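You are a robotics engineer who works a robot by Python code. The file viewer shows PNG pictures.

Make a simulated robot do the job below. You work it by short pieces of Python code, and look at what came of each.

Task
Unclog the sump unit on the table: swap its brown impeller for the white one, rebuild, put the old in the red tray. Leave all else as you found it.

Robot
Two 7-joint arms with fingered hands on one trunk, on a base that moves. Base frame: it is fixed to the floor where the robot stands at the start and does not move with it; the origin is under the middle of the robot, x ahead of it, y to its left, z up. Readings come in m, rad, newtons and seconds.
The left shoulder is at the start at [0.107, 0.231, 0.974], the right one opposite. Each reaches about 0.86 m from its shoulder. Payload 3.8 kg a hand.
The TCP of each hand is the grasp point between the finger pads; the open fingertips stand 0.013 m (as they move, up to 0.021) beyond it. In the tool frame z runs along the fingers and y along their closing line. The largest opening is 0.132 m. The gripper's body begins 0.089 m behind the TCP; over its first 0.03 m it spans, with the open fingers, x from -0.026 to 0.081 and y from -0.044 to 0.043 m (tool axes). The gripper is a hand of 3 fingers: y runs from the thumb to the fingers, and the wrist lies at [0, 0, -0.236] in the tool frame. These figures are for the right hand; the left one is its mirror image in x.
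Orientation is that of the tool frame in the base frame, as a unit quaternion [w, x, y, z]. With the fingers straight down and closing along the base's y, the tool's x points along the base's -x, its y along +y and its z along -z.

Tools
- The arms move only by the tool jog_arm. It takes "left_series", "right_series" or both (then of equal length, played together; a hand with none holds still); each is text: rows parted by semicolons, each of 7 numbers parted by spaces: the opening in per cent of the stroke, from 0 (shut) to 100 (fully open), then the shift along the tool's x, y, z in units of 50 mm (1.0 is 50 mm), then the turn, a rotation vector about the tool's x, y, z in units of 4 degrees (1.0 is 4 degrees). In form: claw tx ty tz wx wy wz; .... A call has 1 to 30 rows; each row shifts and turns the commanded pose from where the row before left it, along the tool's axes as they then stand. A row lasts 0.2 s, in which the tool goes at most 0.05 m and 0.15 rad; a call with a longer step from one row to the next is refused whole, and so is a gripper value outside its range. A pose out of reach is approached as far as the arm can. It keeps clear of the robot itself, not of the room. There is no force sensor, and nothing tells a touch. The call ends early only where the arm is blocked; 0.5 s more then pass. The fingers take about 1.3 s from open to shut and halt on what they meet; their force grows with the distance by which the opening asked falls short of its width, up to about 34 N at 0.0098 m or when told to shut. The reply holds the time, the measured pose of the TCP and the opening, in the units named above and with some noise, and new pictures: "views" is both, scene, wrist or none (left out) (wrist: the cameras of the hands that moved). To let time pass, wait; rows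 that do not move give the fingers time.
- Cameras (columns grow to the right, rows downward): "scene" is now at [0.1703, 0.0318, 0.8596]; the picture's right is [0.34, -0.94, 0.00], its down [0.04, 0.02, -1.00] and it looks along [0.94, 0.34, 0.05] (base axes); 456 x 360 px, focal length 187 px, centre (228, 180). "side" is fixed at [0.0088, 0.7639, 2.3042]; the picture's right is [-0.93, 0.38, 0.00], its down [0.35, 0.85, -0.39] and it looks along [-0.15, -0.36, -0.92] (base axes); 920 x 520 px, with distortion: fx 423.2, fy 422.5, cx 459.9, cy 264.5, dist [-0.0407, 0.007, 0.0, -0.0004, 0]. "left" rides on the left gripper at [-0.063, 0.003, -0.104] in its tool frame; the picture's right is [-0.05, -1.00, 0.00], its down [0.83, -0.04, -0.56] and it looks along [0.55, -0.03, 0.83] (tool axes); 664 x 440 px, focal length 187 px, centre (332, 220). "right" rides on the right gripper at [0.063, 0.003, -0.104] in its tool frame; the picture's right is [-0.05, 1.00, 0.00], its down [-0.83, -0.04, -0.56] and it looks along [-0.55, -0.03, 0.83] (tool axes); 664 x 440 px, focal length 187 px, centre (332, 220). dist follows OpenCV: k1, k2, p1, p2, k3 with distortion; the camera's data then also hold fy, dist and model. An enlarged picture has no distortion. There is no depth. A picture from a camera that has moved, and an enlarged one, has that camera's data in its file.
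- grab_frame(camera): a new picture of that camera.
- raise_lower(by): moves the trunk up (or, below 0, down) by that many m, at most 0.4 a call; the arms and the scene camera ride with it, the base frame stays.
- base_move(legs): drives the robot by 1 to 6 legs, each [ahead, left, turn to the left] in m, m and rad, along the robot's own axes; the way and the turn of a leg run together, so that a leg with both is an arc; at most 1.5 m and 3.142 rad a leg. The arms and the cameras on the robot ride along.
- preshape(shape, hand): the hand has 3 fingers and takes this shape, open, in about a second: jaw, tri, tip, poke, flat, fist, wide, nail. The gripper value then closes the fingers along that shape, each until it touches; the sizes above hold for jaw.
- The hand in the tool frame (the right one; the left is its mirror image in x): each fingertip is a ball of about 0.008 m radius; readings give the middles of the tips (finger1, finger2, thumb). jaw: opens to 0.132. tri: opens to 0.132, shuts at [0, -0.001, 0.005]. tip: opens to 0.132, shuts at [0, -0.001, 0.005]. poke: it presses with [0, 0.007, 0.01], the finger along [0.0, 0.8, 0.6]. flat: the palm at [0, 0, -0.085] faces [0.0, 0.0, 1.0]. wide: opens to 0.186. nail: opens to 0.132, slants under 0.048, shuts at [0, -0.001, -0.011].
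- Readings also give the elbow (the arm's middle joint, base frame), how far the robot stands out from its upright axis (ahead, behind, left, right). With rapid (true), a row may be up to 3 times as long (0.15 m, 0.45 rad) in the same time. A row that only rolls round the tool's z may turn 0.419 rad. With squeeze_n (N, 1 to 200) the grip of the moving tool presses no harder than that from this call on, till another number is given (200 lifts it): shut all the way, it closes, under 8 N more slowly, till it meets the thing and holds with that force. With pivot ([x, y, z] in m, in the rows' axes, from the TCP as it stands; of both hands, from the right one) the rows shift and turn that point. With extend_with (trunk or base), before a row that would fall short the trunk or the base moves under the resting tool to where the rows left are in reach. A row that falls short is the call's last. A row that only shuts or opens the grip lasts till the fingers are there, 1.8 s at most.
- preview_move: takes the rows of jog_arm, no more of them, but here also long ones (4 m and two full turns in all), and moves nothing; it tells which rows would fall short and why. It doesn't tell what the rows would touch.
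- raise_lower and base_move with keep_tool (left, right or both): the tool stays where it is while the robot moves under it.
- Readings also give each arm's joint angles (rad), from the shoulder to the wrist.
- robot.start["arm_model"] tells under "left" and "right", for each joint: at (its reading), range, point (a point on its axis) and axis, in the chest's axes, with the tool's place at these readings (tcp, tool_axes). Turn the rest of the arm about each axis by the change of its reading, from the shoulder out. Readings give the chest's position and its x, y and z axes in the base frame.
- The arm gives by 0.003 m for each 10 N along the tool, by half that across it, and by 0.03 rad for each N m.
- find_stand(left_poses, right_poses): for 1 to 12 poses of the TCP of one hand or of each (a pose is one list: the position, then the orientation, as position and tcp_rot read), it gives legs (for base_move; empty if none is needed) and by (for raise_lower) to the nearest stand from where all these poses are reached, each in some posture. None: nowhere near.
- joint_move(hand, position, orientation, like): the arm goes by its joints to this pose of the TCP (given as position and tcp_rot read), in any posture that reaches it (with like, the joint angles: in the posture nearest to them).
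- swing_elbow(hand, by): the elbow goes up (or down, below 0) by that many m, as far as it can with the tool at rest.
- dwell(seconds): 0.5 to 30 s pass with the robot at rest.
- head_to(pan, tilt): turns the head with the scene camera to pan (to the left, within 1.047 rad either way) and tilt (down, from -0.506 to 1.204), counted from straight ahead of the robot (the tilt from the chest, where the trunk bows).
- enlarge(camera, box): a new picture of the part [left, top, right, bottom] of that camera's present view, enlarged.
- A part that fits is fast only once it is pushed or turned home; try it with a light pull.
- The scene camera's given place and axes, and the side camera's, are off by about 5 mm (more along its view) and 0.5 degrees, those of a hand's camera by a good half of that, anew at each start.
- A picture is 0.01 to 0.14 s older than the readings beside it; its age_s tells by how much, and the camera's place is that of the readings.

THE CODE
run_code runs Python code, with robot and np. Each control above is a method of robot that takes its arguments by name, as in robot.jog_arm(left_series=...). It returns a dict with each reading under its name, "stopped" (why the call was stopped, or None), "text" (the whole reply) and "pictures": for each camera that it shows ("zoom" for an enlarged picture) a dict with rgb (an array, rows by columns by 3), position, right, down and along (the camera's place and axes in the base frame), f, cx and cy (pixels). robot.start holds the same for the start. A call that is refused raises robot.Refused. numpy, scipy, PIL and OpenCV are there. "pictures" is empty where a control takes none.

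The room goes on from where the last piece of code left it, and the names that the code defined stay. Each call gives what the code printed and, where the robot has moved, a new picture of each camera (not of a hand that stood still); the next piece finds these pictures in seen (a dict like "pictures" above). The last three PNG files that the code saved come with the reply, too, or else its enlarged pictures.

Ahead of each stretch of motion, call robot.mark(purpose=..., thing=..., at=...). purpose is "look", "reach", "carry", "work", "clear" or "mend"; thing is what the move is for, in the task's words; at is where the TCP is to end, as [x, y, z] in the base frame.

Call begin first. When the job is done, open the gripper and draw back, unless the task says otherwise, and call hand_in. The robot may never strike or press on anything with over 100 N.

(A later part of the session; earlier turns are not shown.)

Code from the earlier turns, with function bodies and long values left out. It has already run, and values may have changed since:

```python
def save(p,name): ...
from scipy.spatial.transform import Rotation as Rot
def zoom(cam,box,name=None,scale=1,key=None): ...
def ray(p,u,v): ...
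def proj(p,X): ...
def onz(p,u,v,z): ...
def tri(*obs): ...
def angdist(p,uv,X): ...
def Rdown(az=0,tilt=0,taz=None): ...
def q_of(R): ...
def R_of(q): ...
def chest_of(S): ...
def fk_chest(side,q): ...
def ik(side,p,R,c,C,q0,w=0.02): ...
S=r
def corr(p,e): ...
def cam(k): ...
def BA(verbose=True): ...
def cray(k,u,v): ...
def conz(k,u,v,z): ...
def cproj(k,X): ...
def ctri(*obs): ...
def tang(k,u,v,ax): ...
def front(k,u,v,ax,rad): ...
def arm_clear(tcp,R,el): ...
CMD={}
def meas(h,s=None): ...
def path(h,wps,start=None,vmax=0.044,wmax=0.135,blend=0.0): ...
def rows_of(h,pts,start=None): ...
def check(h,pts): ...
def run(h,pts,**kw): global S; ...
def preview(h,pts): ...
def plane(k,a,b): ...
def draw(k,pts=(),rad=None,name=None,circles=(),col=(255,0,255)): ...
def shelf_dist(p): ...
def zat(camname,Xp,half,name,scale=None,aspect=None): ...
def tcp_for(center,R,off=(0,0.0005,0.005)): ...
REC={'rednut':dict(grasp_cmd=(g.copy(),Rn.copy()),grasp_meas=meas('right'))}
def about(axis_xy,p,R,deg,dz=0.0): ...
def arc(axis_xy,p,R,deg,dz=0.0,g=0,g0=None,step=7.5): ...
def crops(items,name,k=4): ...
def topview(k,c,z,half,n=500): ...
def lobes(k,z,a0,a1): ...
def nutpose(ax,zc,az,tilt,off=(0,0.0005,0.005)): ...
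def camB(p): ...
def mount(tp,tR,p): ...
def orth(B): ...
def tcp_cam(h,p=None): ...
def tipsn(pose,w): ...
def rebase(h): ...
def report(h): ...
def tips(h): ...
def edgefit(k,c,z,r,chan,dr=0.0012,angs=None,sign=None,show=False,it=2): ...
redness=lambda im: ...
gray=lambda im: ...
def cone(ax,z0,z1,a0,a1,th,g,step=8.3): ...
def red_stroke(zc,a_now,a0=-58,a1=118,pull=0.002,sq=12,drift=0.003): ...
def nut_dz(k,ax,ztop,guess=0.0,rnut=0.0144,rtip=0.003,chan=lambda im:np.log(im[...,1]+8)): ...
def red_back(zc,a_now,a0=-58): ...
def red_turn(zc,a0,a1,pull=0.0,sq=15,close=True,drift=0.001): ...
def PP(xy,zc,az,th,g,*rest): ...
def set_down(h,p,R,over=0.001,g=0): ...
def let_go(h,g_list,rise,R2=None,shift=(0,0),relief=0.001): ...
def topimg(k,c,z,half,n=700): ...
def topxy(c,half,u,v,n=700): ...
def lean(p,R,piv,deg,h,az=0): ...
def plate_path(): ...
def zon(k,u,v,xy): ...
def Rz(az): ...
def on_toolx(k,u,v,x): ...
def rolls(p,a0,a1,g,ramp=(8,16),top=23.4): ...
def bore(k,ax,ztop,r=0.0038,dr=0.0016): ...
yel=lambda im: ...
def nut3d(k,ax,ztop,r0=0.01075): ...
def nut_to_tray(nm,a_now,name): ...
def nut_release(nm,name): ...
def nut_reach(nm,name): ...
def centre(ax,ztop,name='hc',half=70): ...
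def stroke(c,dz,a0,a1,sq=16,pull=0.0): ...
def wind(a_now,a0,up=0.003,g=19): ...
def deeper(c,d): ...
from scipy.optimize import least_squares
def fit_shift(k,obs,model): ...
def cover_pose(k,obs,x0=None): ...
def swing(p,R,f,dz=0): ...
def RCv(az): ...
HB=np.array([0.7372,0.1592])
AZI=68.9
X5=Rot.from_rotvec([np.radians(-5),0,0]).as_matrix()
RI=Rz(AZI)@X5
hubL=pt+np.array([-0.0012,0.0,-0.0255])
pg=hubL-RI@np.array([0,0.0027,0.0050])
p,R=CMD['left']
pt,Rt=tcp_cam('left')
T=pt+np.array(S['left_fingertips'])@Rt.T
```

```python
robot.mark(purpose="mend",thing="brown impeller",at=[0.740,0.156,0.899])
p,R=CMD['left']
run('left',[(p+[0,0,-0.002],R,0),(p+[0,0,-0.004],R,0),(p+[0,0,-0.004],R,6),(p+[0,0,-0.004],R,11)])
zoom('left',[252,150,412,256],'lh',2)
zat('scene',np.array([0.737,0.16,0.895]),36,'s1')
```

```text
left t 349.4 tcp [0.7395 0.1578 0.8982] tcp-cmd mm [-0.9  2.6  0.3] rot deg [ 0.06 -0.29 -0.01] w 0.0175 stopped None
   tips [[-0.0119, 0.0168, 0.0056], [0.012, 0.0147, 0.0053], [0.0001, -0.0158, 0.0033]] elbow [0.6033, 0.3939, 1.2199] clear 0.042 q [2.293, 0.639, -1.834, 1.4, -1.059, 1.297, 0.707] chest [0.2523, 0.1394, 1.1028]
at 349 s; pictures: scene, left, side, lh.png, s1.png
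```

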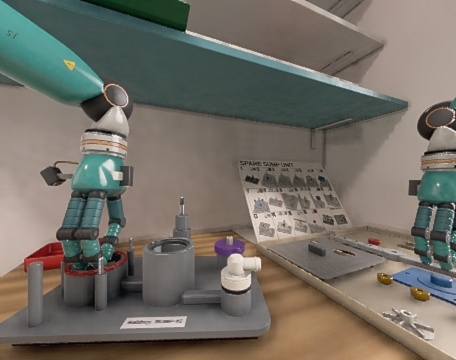

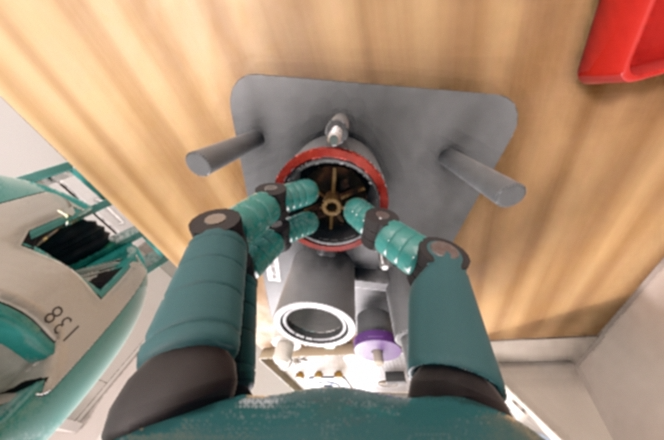

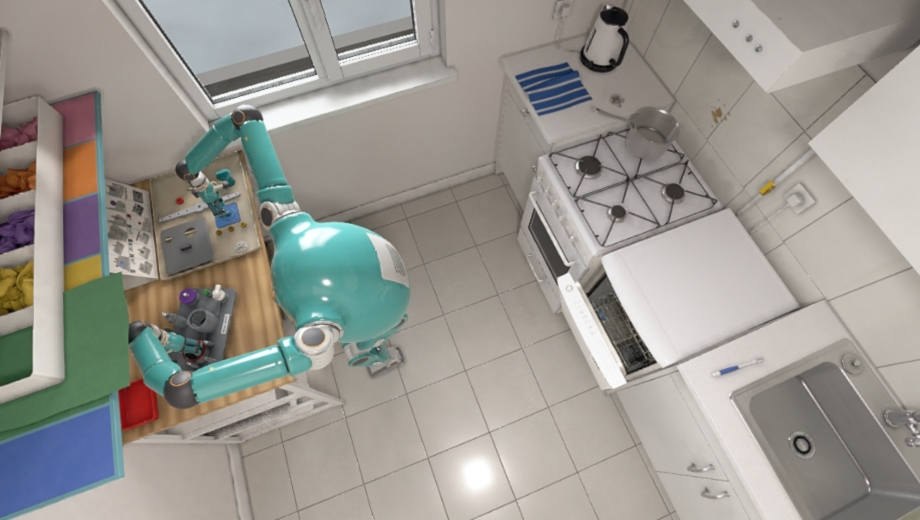

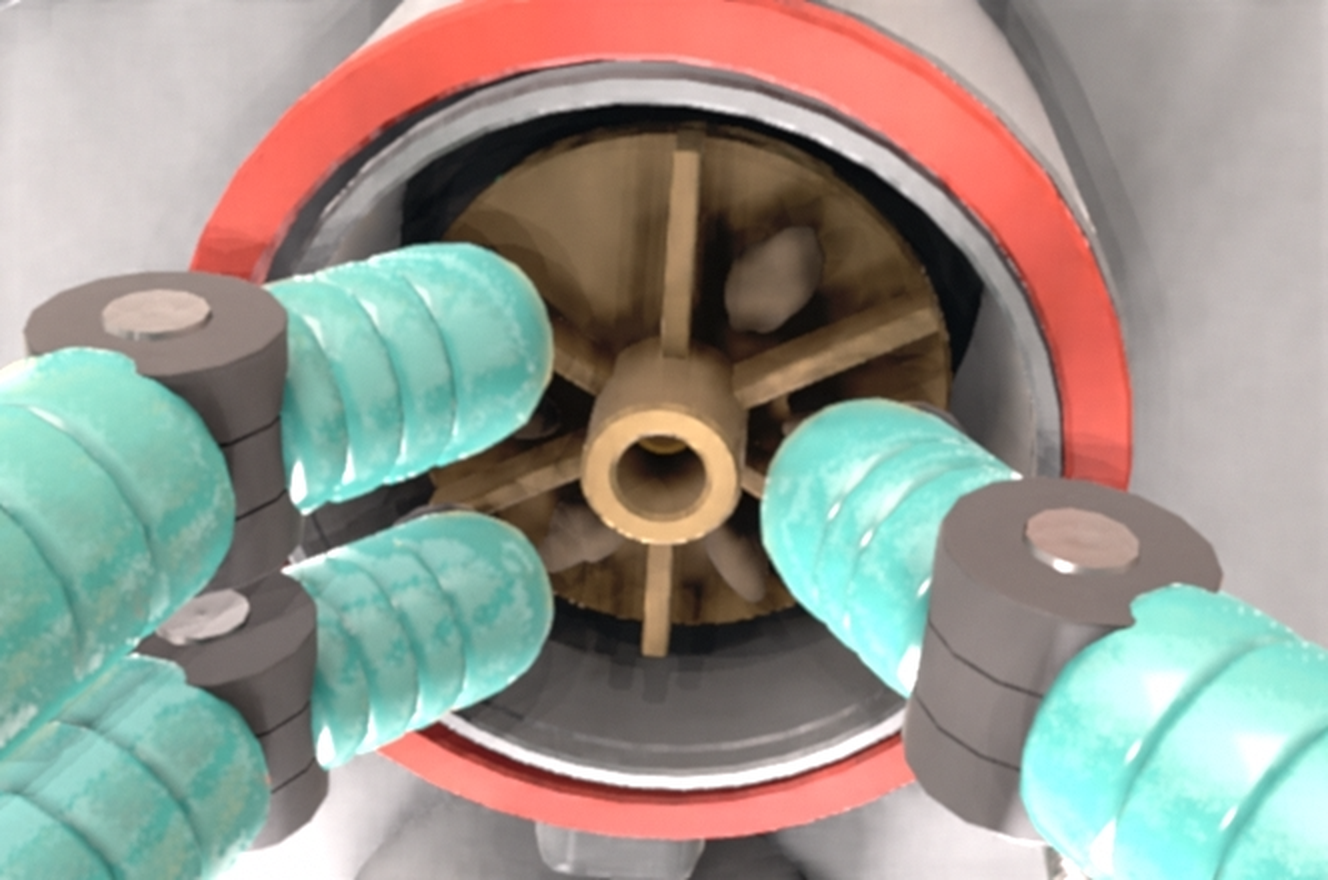

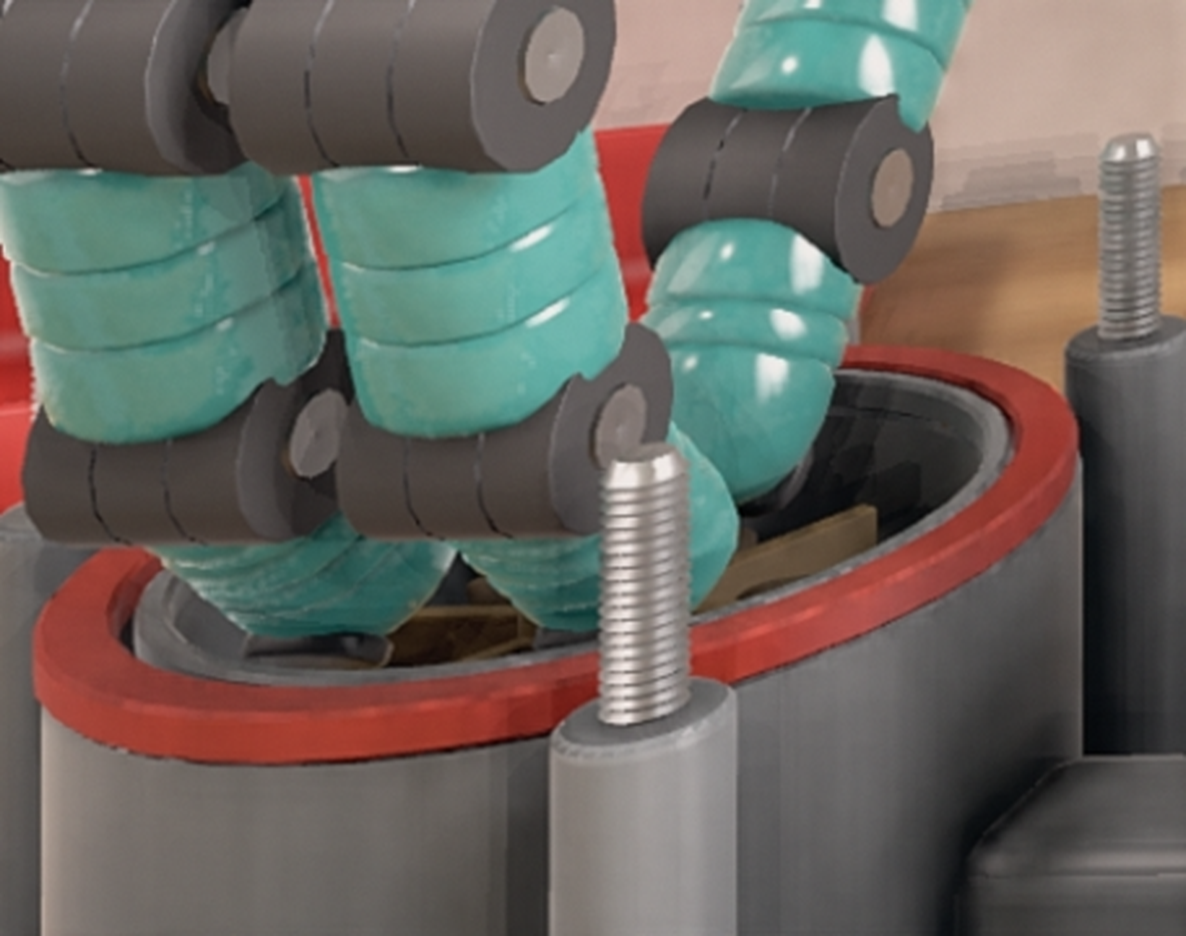

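```python
def pinch_R(az,sx,rise=0.004,zt=0.0030,zf=0.0043):
    "sx=+1: the finger at tool +x pinches; thumb and that finger level, the idle finger higher by rise"
    Tt=np.array([0,-0.013,zt]); Pp=np.array([0.012*sx,0.012,zf]); Ii=np.array([-0.012*sx,0.012,zf])
    def f(a):
        R=Rz(az)@Rot.from_rotvec([a[0],a[1],0]).as_matrix(); h=lambda v:(R@v)[2]
        return [h(Pp)-h(Tt),h(Ii)-h(Pp)-rise]
    a=least_squares(f,[0,0],x_scale=1e-2).x
    return Rz(az)@Rot.from_rotvec([a[0],a[1],0]).as_matrix(),np.degrees(a)
RP,a=pinch_R(49,+1); print(a)
pt,Rt=tcp_cam('left')
c0,r0,e0=edgefit('lh',HB,0.8925,0.0378,lambda im:im[...,0]-im[...,1],dr=0.003,it=3,angs=np.r_[np.arange(-5,140,4),np.arange(225,275,3)]); print('gasket',c0,r0,e0)
for z in (0.8908,0.892,0.893): print(z,conz('lh',661,474,z),(conz('lh',661,474,z)-pt)@Rt)
T=pt+np.array(S['left_fingertips'])@Rt.T; print(pt,T)
draw('s1',T+[-0.0004,0.0015,0],rad=0.007,name='o2',circles=[([0.7371,0.1602,0.8925],0.0378),([0.7371,0.1598,0.8906],0.0065)])
print('vane dirs',[np.degrees(np.arctan2(*(conz('lh',*a_,0.884)-conz('lh',*b_,0.884))[[1,0]])) for a_,b_ in [((686,152),(655,655))]])
```

```text
[-7.5526 -9.6222]
gasket [0.7373 0.1577] 0.039021670697869985 0.00011748794450520961
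0.8908 [0.7386 0.1571 0.8908] [ 0.001  -0.      0.0075]
0.892 [0.7389 0.1577 0.892 ] [0.0003 0.     0.0063]
0.893 [0.7392 0.1582 0.893 ] [-0.0003  0.      0.0053]
[0.7395 0.1578 0.8982] [[0.7277 0.1751 0.8941]
 [0.7211 0.1521 0.8941]
 [0.7539 0.1521 0.8936]]
vane dirs [np.float64(68.80789171629094)]
at 349 s; pictures: o2.png
```

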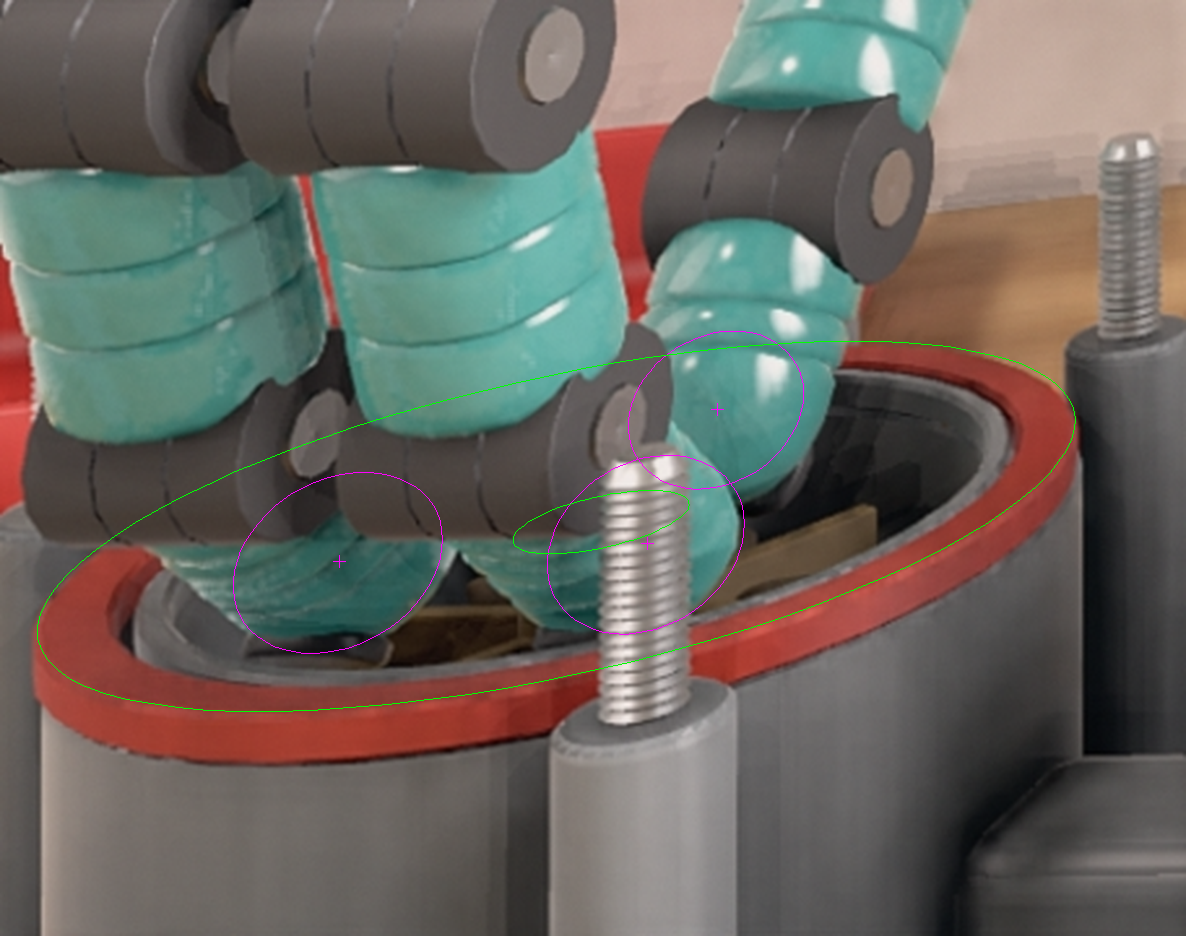

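```python
MP=np.array([0.0052,0.0008,0.0037])
hubL=np.array([0.738,0.1577,0.8907]); CMD['left']=(pt,Rt)
pg=hubL+[0,0,-0.0008]-RP@MP; print(pg)
W=[(pg+[0,0,0.0065],RP,11,0.012),(pg+[0,0,0.003],RP,8.5),(pg,RP,8.5)]
pts=path('left',W); check('left',pts)
print([np.round(tipsn((p_,R_),0.00132*g_)[:,2],4).tolist() for p_,R_,g_ in pts])
run('left',pts)
zoom('left',[252,150,412,256],'lh',2)
zat('scene',np.array([0.737,0.16,0.895]),36,'s1')
zat('side',np.array([0.74,0.158,0.885]),22,'wd')
print(tips('left'))
```

```text
[0.742  0.1602 0.8943]
rows 5 shelf clearance 0.041 at row 0 ik err 0.0000 q [ 2.33  0.54 -1.87  1.39 -1.17  1.38  0.47] elbow [0.603 0.358 1.223]
[[0.8948, 0.8962, 0.8931], [0.8953, 0.898, 0.8937], [0.8959, 0.8999, 0.8943], [0.8922, 0.8962, 0.891], [0.8892, 0.8932, 0.888]]
left t 350.9 tcp [0.7415 0.1588 0.8948] tcp-cmd mm [-0.4 -1.4  0.6] rot deg [-0.23  0.31 -0.09] w 0.0111 stopped None
   tips [[-0.012, 0.0137, 0.0064], [0.0115, 0.0131, 0.0053], [0.0004, -0.0135, 0.0045]] elbow [0.6026, 0.3587, 1.2231] clear 0.045 q [2.318, 0.541, -1.855, 1.379, -1.176, 1.388, 0.463] chest [0.2522, 0.1394, 1.1029]
[[0.7391 0.1778 0.8923]
 [0.7241 0.1599 0.8895]
 [0.7515 0.1508 0.8886]]
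at 351 s; pictures: scene, left, side, lh.png, s1.png, wd.png
```

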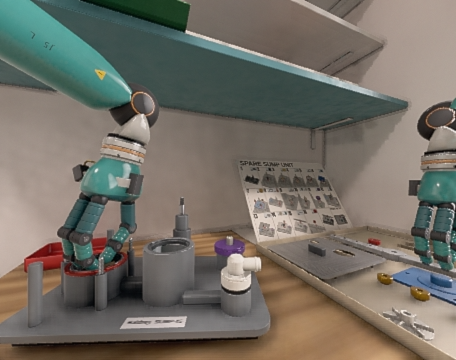

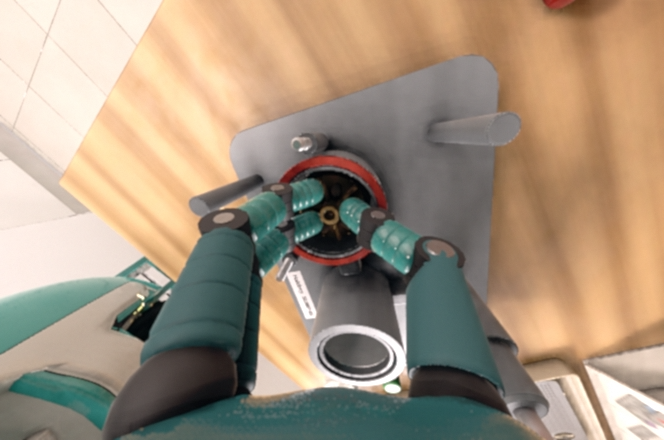

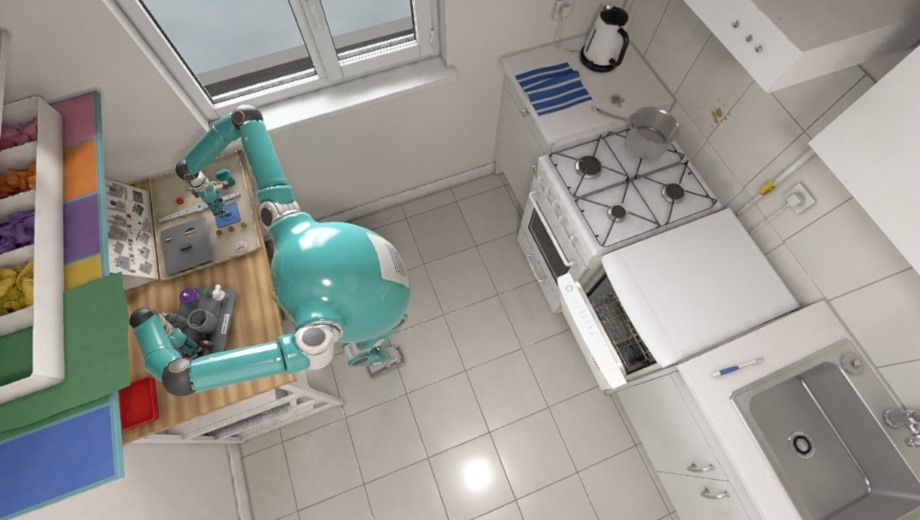

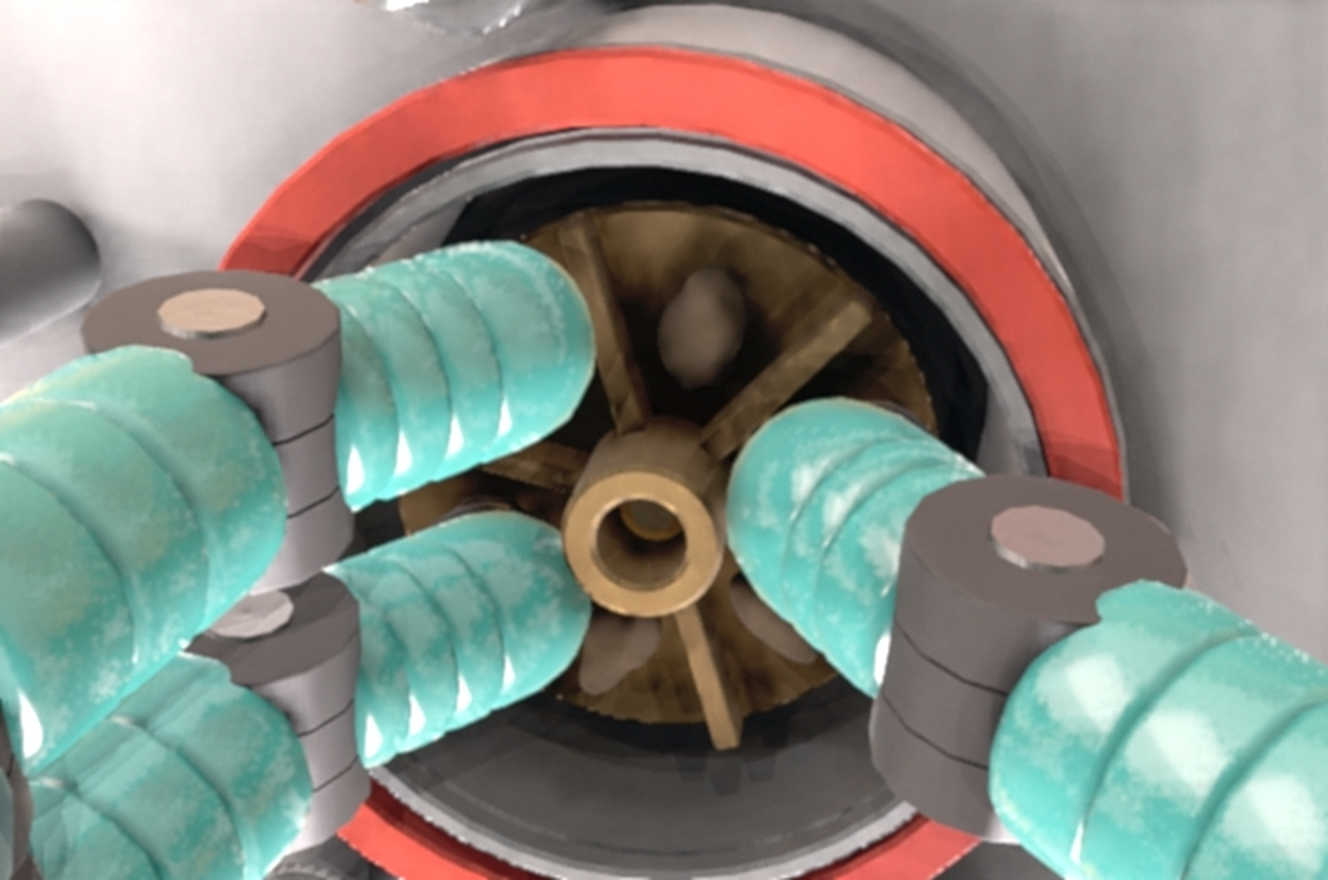

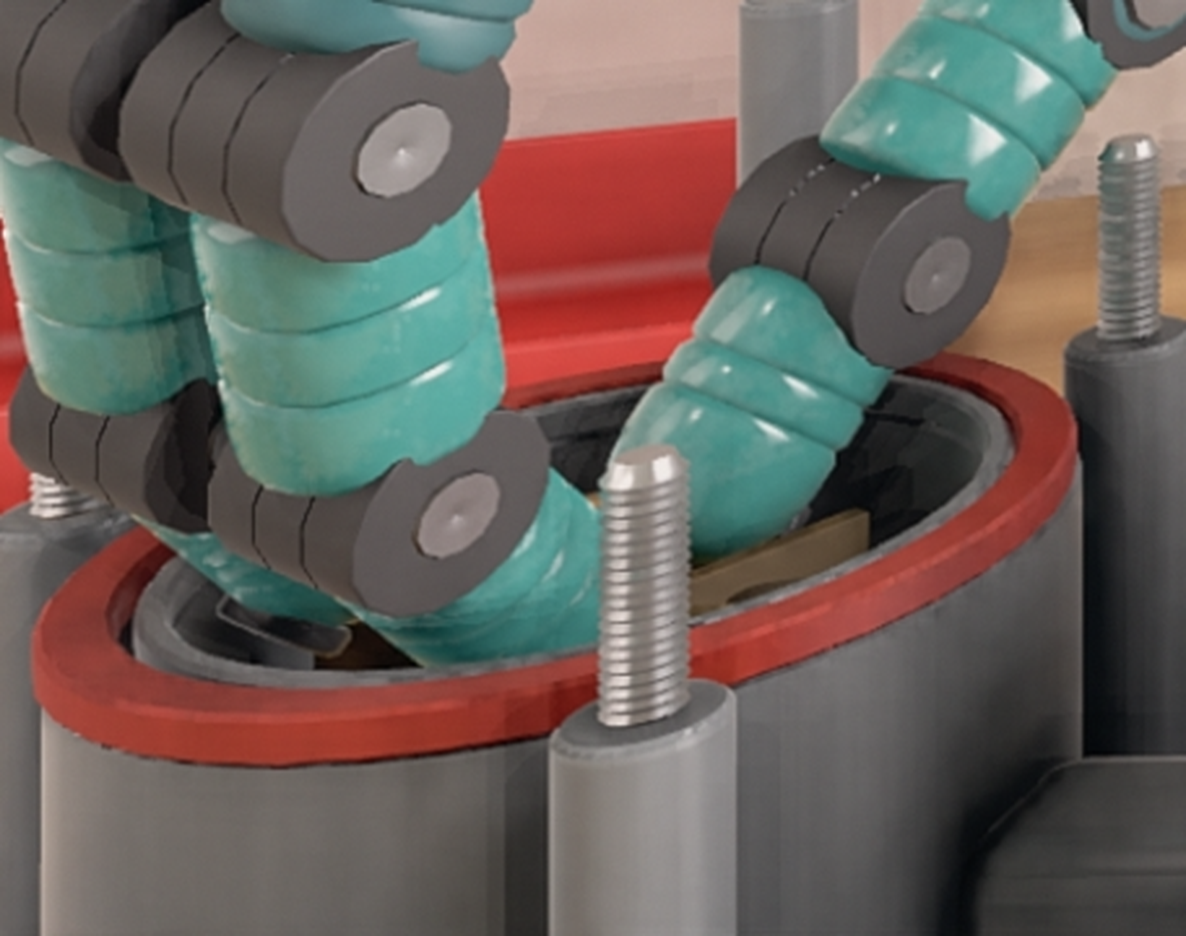

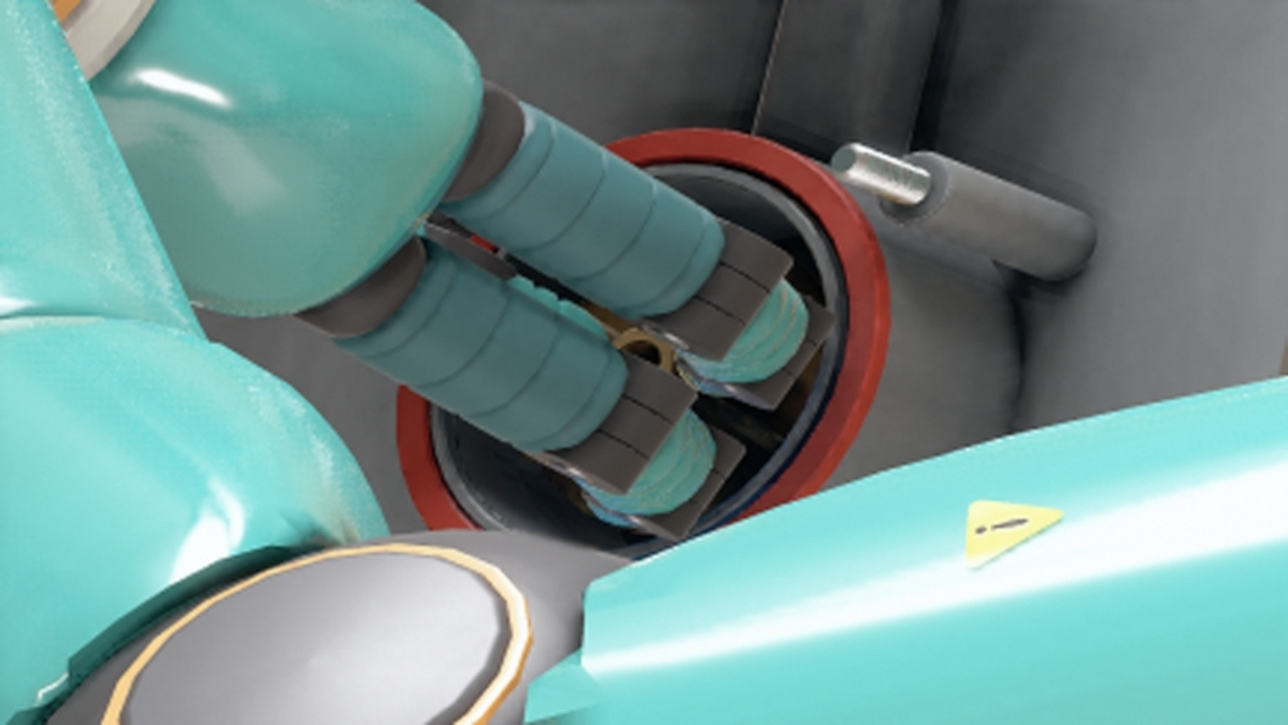

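```python
p,R=CMD['left']
run('left',[(p,R,3),(p,R,3)],squeeze_n=10)
zoom('left',[252,150,412,256],'lh0',2)
robot.mark(purpose="carry",thing="brown impeller",at=[0.60,0.30,0.87])
run('left',path('left',[(p+[0,0,0.008],R,3,0.003)]))
zoom('left',[252,150,412,256],'lh',2)
zat('scene',np.array([0.737,0.16,0.895]),36,'s1')
```

```text
left t 352.0 tcp [0.7416 0.1589 0.8948] tcp-cmd mm [-0.4 -1.4  0.5] rot deg [-0.25  0.34 -0.05] w 0.0069 stopped None
   tips [[-0.0124, 0.0068, 0.0042], [0.0121, 0.0121, 0.0048], [0.0004, -0.0108, 0.0037]] elbow [0.6026, 0.3587, 1.2231] clear 0.045 q [2.318, 0.541, -1.855, 1.379, -1.176, 1.388, 0.463] chest [0.2523, 0.1394, 1.1029]
left t 353.0 tcp [0.7412 0.1591 0.9016] tcp-cmd mm [-0.8 -1.1 -0.7] rot deg [-0.26  0.26 -0.01] w 0.0053 stopped None
   tips [[-0.0124, 0.0068, 0.0042], [0.0116, 0.0116, 0.0061], [0.0004, -0.0108, 0.0037]] elbow [0.5998, 0.3573, 1.2225] clear 0.044 q [2.328, 0.546, -1.848, 1.379, -1.169, 1.4, 0.461] chest [0.2524, 0.1394, 1.1029]
at 353 s; pictures: scene, left, side, lh0.png, lh.png, s1.png
```

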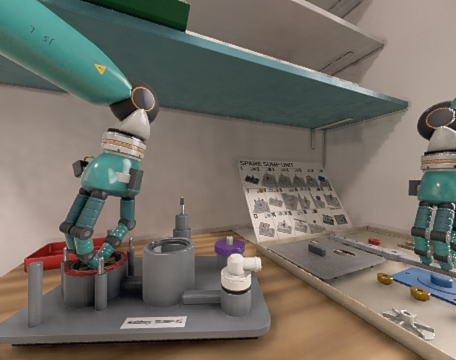

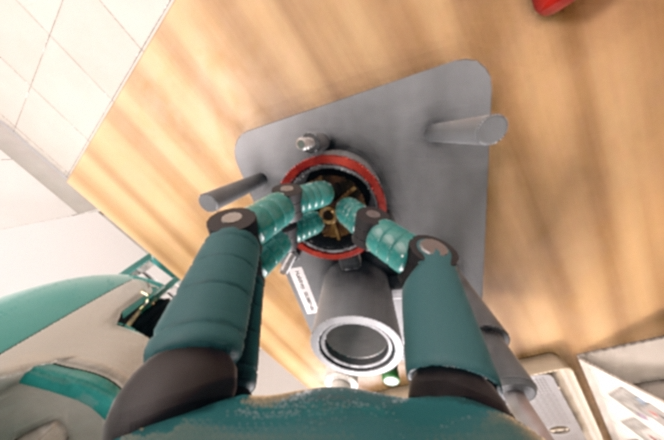

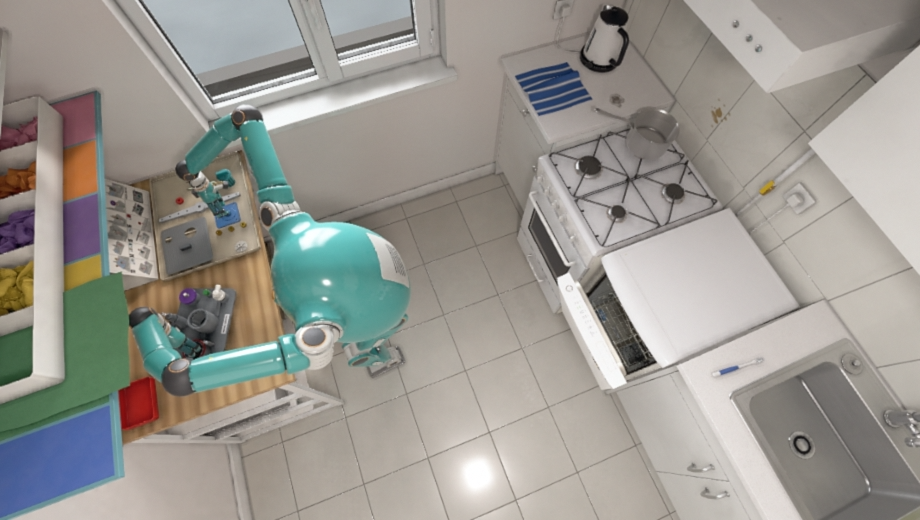

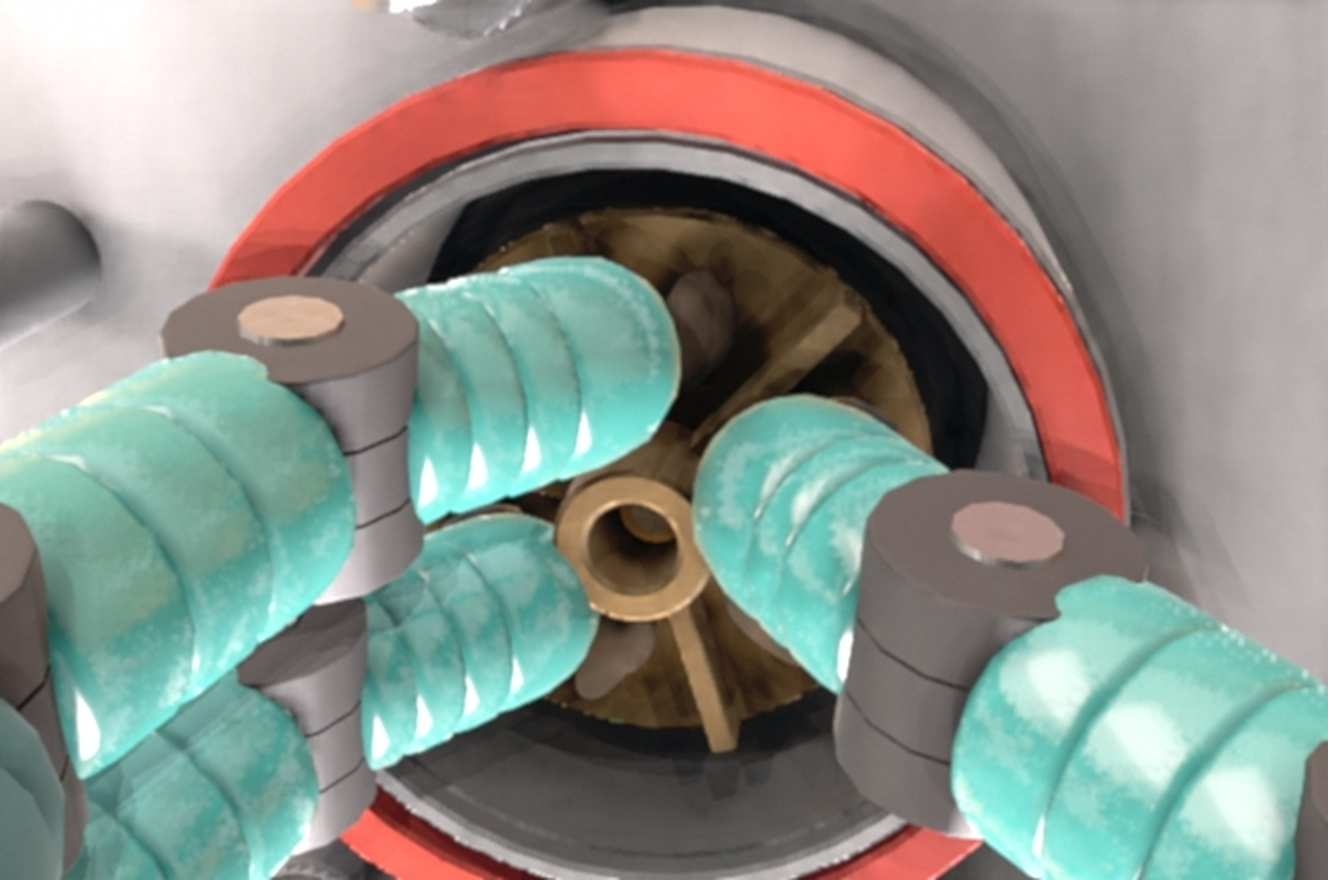

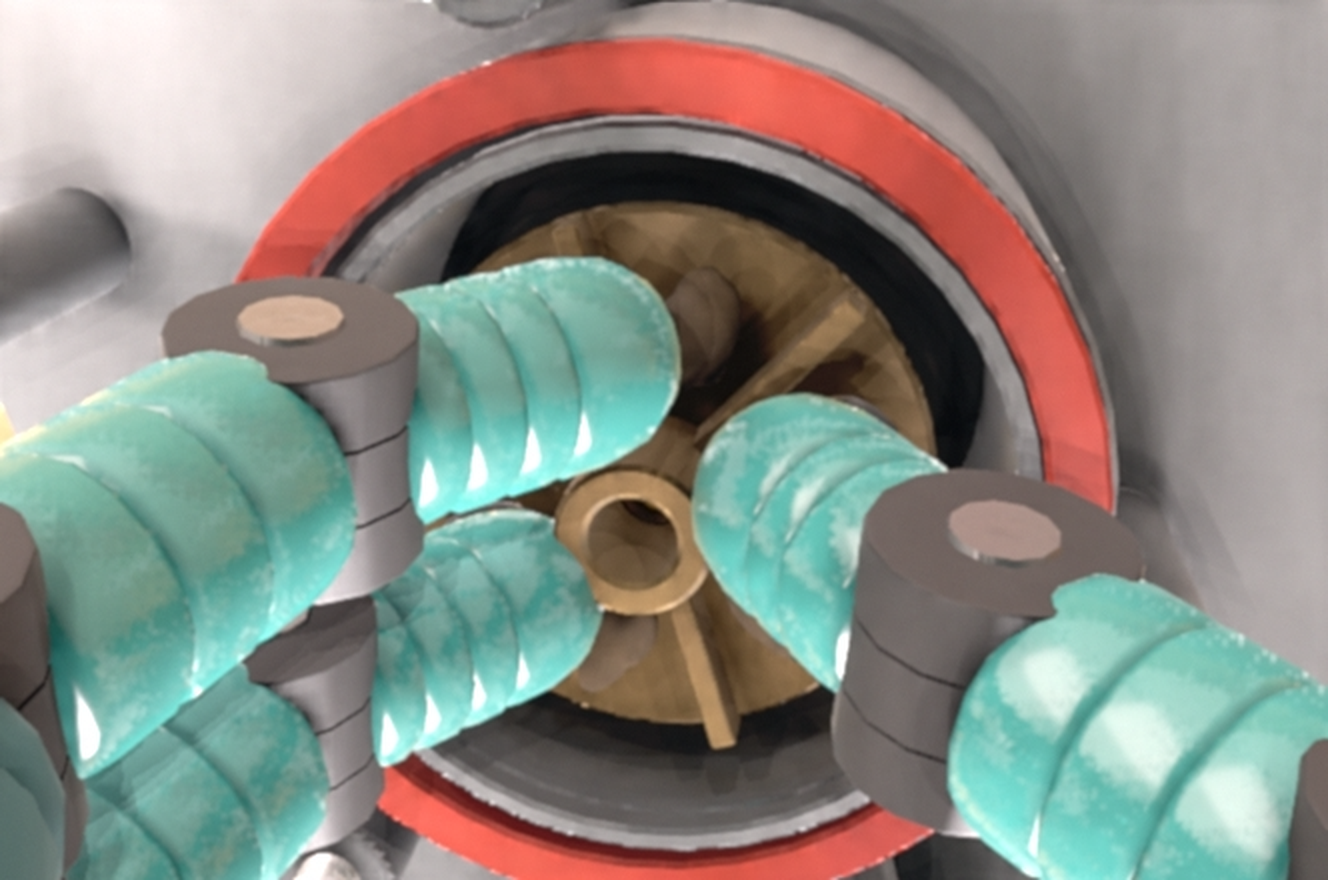

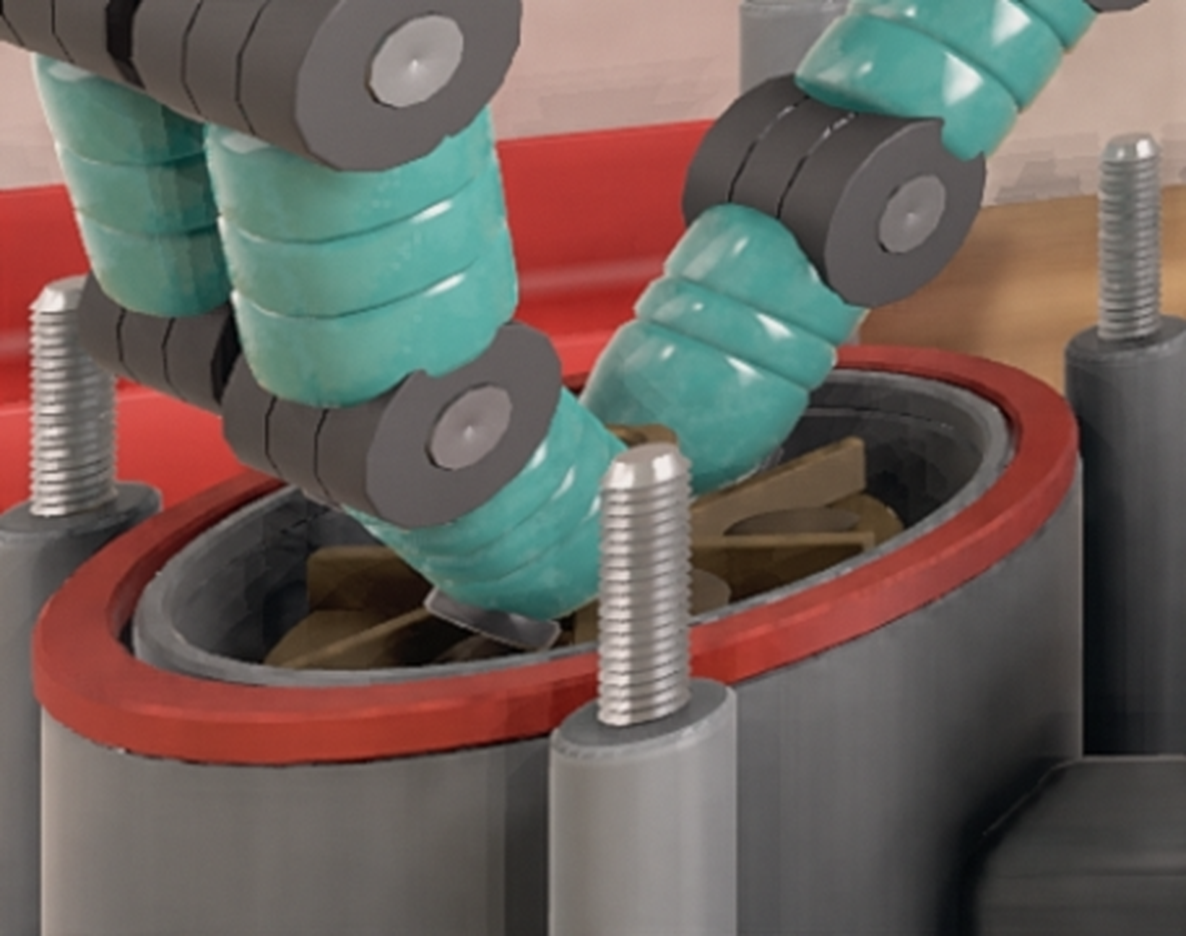

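```python
p,R=CMD['left']; REC['imp']={'R':R,'up8':tcp_cam('left')}
RW=Rot.from_euler('x',-25,degrees=True).as_matrix()@R
def mixR(A,B,t): return A@Rot.from_rotvec(Rot.from_matrix(A.T@B).as_rotvec()*t).as_matrix()
W=[(p+[0,0,0.018],R,3,0.007),(p+[0,0,0.043],R,3,0.014),((0.70,0.225,0.952),mixR(R,RW,0.25),3,0.03),((0.63,0.29,0.935),mixR(R,RW,0.75),3,0.035),((0.59,0.305,0.88),RW,3,0.025)]
pts=path('left',W); check('left',pts); preview('left',pts)
run('left',pts)
zoom('left',[252,150,412,256],'lhold',2)
zat('scene',np.array([0.74,0.158,0.885]),45,'ws')
zat('side',np.array([0.74,0.158,0.885]),22,'wd')
```

```text
rows 14 shelf clearance 0.019 at row 5 ik err 0.0002 q [ 2.26  1.44 -1.9   2.36 -1.4   0.95  0.55] elbow [0.485 0.614 1.224]
every row is in reach
left fingertips at the last pose, as now bent (base frame): [[0.593, 0.317, 0.873], [0.574, 0.302, 0.874], [0.599, 0.296, 0.878]]
left t 356.8 tcp [0.5887 0.3037 0.88  ] tcp-cmd mm [-1.3 -1.3  0. ] rot deg [-0.02  0.31 -0.17] w 0.0054 stopped None
   tips [[-0.0124, 0.0068, 0.0042], [0.0116, 0.0116, 0.0061], [0.0003, -0.012, 0.0035]] elbow [0.4839, 0.61, 1.2237] clear 0.148 q [2.246, 1.433, -1.902, 2.356, -1.396, 0.951, 0.548] chest [0.2514, 0.1404, 1.1039]
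at 357 s; pictures: scene, left, side, lhold.png, ws.png, wd.png
```

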